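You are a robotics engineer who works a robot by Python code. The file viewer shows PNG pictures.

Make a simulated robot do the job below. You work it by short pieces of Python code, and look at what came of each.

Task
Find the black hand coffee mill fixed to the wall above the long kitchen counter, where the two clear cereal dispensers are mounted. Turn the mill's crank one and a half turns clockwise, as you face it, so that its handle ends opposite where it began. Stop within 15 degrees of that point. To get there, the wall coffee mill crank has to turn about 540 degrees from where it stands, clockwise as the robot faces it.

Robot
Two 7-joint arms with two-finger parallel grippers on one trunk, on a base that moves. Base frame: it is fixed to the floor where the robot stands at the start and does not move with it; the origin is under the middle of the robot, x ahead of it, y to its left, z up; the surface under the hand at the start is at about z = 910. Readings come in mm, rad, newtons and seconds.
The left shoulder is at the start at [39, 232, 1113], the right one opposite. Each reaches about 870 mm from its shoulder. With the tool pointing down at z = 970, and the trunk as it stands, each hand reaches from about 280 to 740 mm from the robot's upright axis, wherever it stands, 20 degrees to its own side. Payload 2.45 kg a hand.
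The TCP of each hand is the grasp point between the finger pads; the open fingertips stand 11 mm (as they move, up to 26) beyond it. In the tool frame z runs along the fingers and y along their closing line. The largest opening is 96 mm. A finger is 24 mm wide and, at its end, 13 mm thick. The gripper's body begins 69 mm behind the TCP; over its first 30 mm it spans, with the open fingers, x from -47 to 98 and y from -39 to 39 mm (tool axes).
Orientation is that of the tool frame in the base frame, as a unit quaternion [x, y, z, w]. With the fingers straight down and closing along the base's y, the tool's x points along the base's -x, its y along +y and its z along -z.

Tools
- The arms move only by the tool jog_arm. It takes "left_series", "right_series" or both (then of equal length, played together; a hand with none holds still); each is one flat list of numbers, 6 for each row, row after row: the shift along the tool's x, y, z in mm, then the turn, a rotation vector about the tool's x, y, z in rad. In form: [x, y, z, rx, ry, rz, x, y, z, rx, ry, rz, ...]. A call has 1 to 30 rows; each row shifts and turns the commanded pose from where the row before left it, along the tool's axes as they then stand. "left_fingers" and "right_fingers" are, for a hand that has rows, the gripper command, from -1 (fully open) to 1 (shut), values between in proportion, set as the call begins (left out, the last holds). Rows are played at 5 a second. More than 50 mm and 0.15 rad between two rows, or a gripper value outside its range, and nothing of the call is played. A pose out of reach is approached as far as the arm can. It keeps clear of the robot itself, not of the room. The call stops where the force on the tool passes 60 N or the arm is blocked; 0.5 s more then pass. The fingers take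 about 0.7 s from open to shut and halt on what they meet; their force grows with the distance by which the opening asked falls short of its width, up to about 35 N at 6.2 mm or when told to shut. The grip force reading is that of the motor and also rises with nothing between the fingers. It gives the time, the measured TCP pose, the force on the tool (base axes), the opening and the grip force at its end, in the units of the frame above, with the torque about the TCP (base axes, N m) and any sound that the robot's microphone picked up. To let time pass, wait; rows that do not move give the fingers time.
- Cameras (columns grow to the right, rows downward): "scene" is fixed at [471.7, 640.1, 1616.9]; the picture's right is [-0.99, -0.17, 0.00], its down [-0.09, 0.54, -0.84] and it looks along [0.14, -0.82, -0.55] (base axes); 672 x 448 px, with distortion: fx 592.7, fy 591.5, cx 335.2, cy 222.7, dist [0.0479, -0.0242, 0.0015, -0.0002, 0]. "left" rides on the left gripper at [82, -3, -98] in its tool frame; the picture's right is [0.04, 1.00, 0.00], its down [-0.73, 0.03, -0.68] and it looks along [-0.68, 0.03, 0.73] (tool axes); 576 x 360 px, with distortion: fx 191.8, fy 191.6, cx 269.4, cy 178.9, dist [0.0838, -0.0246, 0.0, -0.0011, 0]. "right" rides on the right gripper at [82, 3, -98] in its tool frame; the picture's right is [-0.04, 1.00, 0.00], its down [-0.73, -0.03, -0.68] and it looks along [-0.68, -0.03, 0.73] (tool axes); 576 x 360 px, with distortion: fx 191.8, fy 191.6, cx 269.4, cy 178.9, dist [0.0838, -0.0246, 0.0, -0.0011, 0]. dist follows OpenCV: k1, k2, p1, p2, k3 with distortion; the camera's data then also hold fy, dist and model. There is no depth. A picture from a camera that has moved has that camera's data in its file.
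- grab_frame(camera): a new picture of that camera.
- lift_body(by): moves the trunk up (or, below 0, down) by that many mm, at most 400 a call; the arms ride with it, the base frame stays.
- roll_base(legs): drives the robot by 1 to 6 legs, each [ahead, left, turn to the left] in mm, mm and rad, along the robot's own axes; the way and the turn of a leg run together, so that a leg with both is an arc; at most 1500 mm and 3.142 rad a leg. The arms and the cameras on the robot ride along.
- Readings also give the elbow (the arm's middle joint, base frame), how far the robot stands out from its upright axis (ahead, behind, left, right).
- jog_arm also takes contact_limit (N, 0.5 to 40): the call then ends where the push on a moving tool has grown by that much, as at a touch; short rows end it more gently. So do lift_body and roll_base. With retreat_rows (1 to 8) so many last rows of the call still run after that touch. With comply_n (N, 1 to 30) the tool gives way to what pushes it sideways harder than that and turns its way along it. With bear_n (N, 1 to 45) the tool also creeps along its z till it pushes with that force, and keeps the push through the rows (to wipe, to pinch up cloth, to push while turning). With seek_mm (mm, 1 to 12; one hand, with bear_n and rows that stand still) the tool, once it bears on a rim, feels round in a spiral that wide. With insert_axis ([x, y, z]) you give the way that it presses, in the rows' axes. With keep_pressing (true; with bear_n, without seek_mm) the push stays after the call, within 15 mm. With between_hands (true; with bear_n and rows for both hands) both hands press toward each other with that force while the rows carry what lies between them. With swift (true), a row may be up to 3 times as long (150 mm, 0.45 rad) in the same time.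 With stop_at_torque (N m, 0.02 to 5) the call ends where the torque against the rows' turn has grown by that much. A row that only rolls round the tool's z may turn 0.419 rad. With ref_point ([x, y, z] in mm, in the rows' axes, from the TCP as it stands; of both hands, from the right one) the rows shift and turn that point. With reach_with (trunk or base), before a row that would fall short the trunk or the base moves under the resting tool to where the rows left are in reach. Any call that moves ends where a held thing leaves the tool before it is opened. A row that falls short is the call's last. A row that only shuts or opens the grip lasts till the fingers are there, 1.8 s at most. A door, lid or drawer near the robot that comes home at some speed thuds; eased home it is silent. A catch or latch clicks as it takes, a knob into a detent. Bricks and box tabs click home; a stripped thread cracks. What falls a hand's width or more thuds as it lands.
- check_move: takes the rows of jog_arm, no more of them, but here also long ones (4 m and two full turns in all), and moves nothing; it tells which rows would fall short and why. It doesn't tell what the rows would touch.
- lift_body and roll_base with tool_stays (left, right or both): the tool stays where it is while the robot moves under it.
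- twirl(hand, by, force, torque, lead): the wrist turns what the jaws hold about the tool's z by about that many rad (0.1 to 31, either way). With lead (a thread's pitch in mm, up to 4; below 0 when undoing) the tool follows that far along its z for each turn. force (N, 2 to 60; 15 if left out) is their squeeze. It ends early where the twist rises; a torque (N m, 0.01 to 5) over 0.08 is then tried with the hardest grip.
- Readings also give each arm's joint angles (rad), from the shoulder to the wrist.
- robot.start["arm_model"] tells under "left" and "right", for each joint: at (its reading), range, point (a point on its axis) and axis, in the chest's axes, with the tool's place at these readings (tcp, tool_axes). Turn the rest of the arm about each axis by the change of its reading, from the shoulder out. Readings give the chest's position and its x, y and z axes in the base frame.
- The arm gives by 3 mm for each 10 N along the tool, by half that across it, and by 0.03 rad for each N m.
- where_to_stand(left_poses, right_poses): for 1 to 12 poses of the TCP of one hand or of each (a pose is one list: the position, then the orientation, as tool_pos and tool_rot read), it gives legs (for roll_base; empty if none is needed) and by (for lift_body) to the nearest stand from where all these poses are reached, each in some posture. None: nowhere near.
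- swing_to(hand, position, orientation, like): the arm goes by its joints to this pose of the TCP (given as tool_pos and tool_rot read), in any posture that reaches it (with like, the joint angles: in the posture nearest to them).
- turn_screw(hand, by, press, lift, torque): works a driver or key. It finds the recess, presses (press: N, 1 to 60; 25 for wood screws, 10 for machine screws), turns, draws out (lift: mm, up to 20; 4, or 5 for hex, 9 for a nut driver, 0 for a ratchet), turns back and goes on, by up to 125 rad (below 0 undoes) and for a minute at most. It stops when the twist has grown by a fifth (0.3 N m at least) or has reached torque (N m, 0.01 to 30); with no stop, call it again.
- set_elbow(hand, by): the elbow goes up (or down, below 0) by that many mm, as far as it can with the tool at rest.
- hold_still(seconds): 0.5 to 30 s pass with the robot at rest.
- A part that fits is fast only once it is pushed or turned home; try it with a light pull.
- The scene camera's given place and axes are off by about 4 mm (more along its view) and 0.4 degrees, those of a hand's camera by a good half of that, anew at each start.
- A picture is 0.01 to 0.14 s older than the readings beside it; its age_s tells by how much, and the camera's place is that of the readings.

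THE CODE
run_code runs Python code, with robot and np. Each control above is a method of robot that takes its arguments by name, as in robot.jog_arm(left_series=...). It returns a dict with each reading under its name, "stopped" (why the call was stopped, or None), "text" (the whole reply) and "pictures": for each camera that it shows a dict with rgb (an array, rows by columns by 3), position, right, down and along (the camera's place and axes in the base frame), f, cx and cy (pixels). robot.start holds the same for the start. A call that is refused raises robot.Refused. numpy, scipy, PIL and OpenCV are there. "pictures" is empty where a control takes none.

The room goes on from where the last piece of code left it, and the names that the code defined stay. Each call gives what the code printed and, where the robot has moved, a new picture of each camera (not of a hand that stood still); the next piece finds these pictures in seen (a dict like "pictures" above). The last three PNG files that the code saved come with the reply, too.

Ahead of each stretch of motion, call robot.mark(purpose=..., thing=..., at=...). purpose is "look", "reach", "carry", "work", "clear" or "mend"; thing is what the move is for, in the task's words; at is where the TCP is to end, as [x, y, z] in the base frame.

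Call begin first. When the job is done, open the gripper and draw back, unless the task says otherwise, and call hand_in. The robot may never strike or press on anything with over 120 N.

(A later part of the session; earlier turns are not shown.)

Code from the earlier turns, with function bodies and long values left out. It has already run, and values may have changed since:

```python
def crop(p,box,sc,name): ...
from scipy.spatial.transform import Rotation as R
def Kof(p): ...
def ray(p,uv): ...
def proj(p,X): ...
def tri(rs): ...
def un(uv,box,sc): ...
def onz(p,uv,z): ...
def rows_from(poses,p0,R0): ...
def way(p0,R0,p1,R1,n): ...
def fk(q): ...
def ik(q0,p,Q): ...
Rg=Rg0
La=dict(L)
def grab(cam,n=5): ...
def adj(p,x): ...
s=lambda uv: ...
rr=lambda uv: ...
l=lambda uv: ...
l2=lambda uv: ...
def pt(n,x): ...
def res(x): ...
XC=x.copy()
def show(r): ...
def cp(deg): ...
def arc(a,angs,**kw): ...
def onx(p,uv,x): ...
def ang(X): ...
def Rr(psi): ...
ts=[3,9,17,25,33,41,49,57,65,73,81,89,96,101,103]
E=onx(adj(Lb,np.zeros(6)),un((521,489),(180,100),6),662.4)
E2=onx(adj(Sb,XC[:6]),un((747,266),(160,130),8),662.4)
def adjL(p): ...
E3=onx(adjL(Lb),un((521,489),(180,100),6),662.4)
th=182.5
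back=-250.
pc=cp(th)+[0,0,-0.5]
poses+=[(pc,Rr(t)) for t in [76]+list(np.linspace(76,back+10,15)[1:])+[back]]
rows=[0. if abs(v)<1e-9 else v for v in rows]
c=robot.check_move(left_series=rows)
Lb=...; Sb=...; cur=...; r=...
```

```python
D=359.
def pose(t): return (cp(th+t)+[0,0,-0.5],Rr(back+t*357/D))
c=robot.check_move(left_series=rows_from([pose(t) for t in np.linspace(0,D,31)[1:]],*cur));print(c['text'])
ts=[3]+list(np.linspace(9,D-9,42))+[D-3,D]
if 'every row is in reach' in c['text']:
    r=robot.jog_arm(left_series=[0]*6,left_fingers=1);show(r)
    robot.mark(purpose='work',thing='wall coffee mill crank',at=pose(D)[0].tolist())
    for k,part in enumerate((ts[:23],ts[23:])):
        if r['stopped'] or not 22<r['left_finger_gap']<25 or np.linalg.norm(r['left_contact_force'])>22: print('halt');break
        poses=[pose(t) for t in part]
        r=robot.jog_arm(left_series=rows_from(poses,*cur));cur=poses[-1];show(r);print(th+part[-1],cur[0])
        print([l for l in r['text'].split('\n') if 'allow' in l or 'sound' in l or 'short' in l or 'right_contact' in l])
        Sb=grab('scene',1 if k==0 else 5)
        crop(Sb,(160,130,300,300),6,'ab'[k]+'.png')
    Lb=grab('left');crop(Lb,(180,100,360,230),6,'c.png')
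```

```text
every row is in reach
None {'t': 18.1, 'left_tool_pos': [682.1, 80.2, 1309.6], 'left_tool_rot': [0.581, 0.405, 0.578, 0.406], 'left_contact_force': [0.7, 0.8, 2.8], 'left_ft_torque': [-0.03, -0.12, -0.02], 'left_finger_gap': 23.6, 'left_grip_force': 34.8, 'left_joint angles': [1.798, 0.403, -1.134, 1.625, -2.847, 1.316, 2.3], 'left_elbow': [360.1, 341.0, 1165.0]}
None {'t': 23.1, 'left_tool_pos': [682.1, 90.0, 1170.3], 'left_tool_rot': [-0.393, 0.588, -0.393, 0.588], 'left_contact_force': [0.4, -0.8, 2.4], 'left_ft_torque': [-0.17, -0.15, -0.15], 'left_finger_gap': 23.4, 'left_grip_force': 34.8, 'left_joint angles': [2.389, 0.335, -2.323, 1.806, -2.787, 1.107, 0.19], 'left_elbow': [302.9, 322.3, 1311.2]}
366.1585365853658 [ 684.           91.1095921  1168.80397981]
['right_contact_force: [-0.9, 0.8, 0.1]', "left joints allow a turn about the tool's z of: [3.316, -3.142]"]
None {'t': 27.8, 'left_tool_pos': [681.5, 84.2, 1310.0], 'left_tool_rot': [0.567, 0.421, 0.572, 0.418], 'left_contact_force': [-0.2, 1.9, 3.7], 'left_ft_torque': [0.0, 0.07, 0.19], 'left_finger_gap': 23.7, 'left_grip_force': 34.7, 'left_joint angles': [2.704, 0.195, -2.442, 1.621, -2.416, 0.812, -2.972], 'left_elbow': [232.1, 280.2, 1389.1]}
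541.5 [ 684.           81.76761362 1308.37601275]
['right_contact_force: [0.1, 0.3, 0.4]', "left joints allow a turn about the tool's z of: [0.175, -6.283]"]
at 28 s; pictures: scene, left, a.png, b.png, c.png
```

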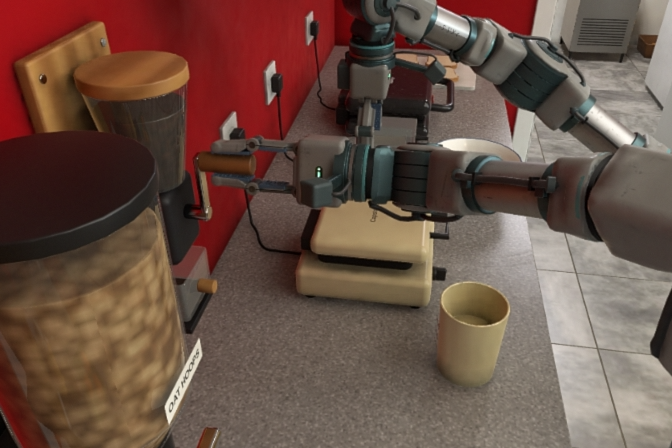

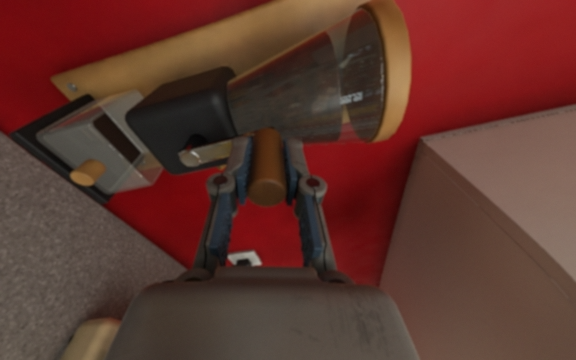

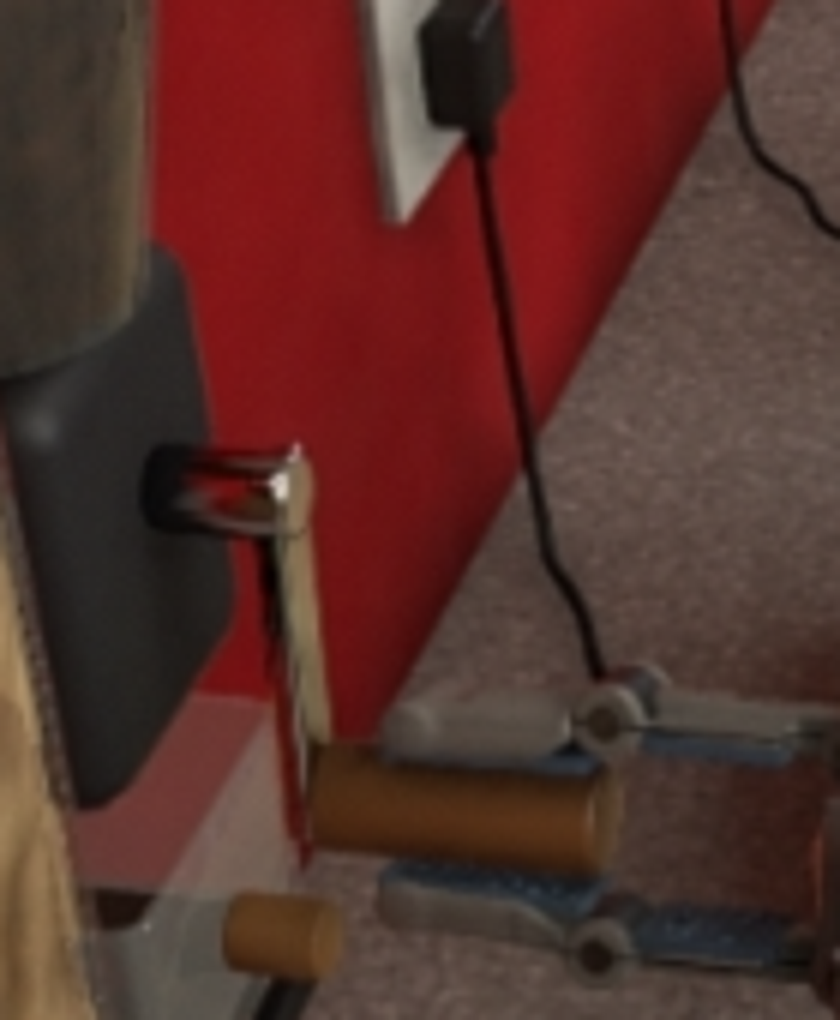

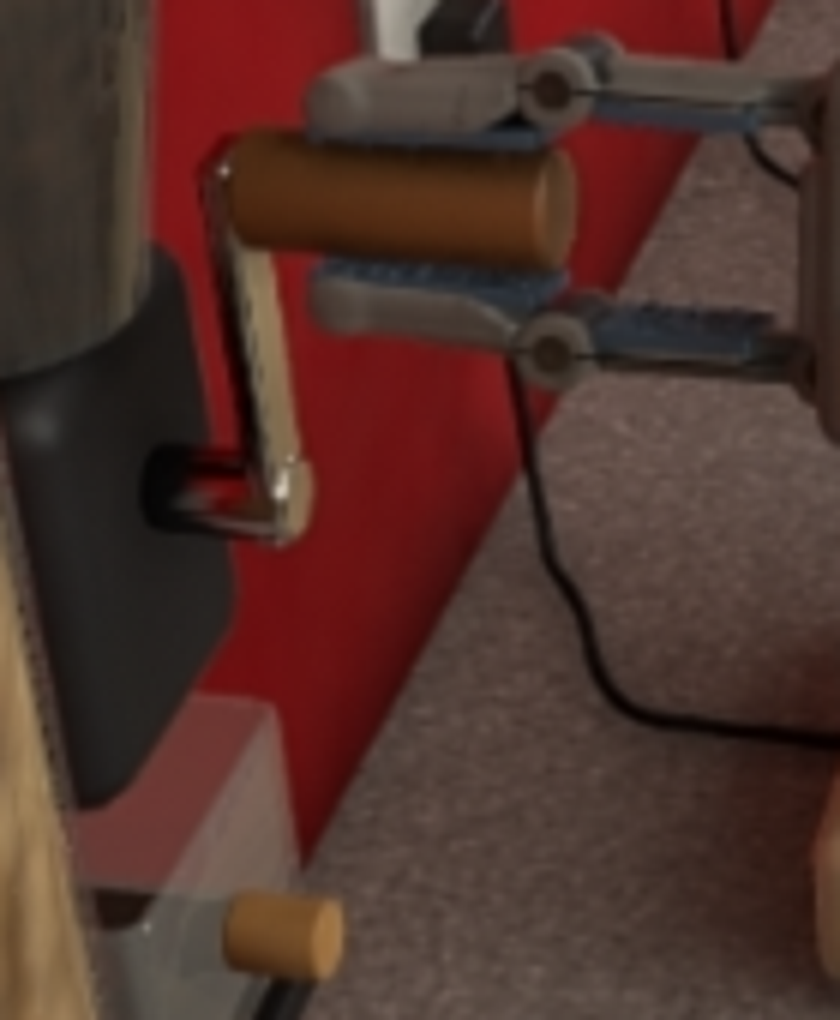

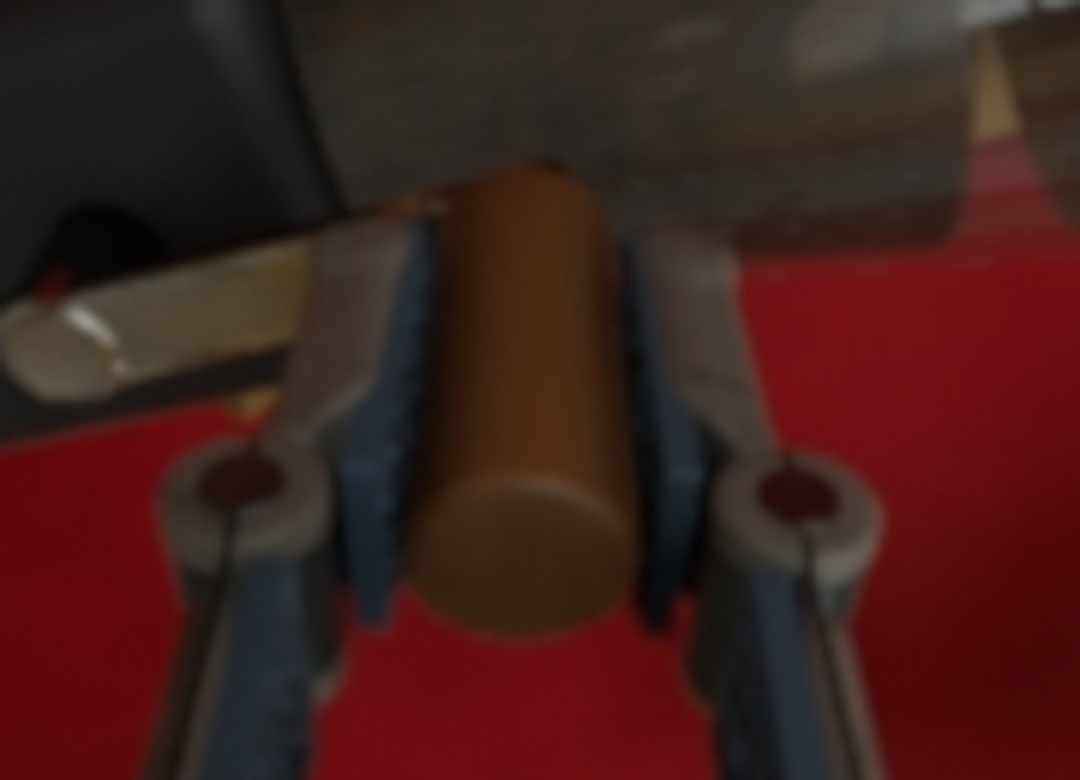

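```python
print(ang(onx(adj(Sb,XC[:6]),un((555,209),(160,130),6),662.4)),ang(onx(adjL(Lb),un((523,558),(180,100),6),662.4)))
rows=[0]*6
for dz in (-10,-22,-30,-28,-20,-10): rows+=[0,0,dz,0,0,0]
c=robot.check_move(left_series=rows);print(c['text'])
if 'every row is in reach' in c['text']:
    robot.mark(purpose='clear',thing='wall coffee mill crank',at=(cur[0]+[-120,0,0]).tolist())
    r=robot.jog_arm(left_series=rows,left_fingers=-1);show(r)
    Sb=grab('scene');Lb=grab('left');Rb=grab('right')
    crop(Sb,(160,130,300,300),6,'a.png');crop(Lb,(130,40,330,180),5,'b.png');crop(Rb,(400,170,576,360),6,'c.png')
```

```text
(np.float64(178.52658229496376), np.float64(69.16682778592588)) (np.float64(178.64642314112842), np.float64(72.29129308362226))
every row is in reach
None {'t': 31.1, 'left_tool_pos': [564.4, 82.2, 1308.5], 'left_tool_rot': [0.571, 0.419, 0.568, 0.419], 'left_contact_force': [0.8, -0.6, 0.0], 'left_ft_torque': [0.02, -0.02, 0.01], 'left_finger_gap': 96.1, 'left_grip_force': 0.2, 'left_joint angles': [2.857, 0.368, -2.283, 2.03, -2.367, 1.068, -3.0], 'left_elbow': [180.8, 337.9, 1406.9]}
at 31 s; pictures: scene, left, a.png, b.png, c.png
```

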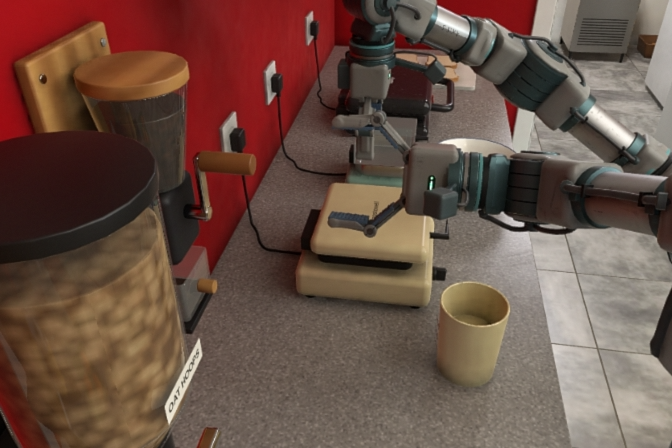

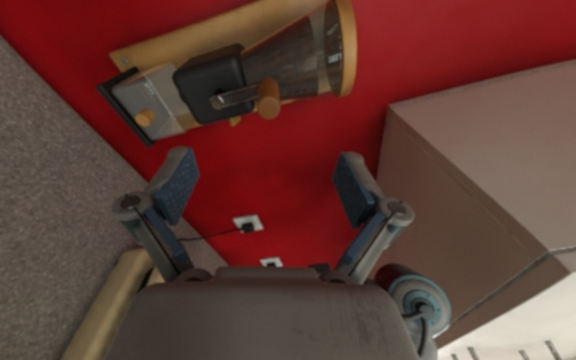

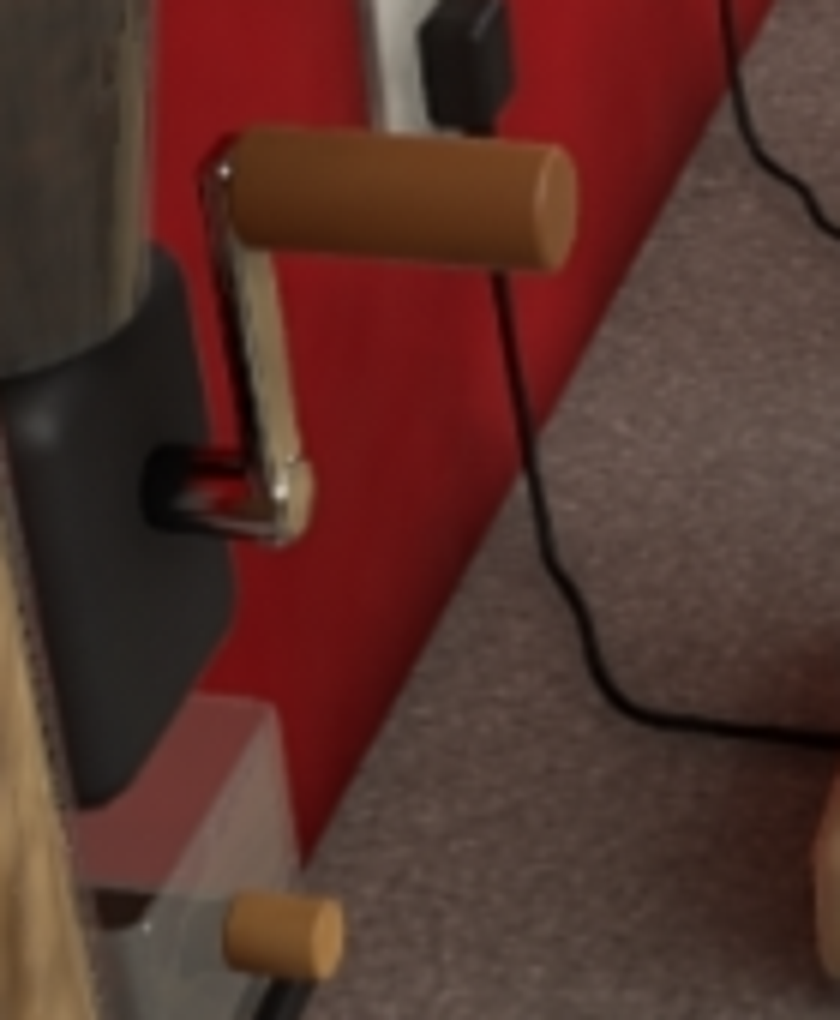

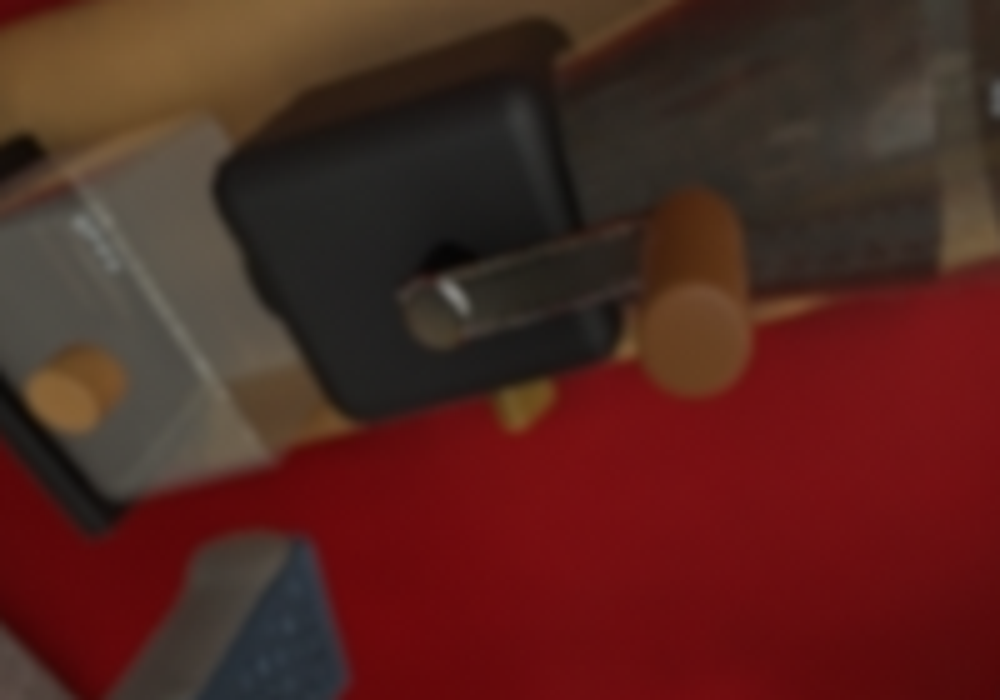

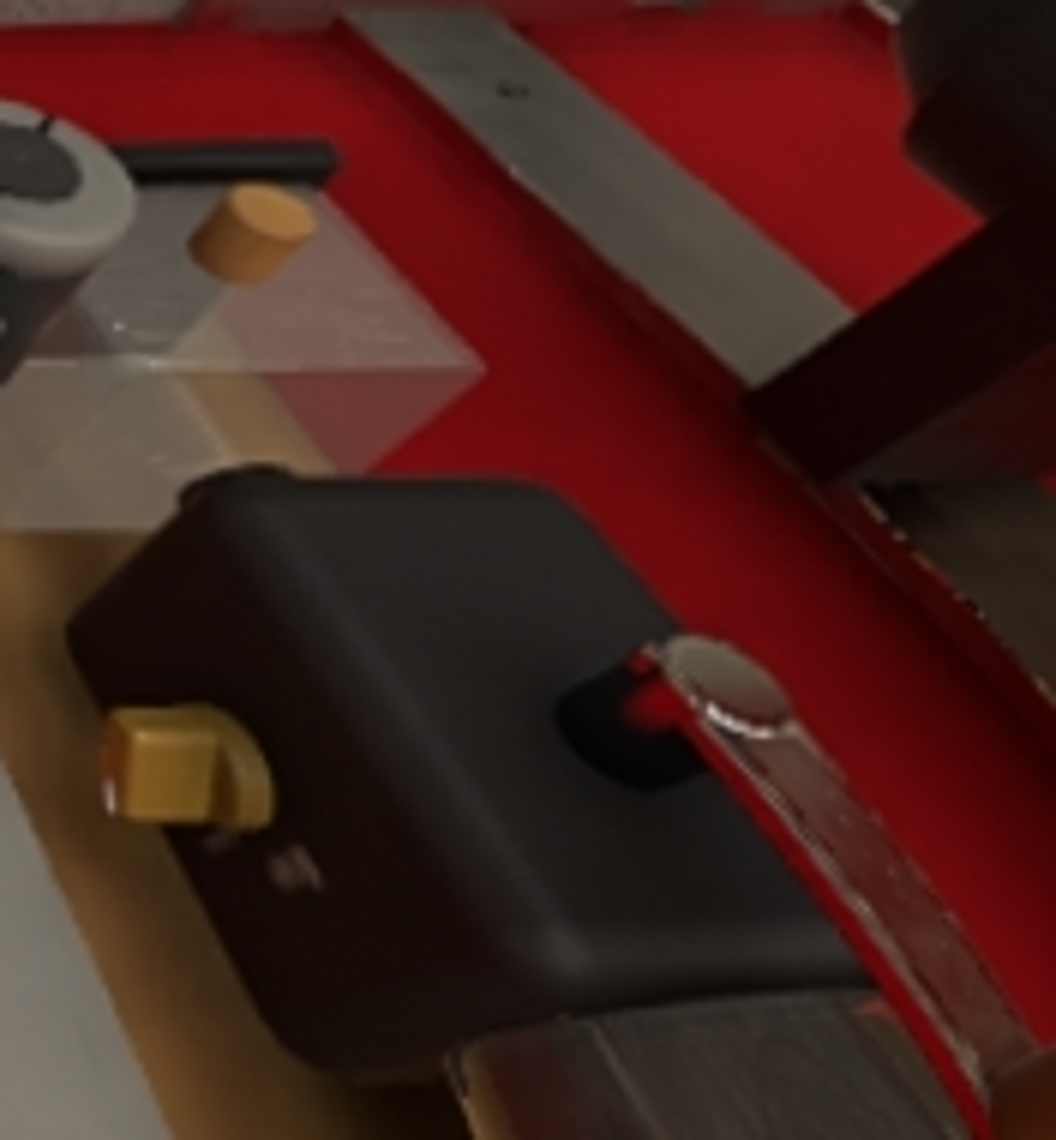

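Request:
hand_in()

```text
Handed in.
```

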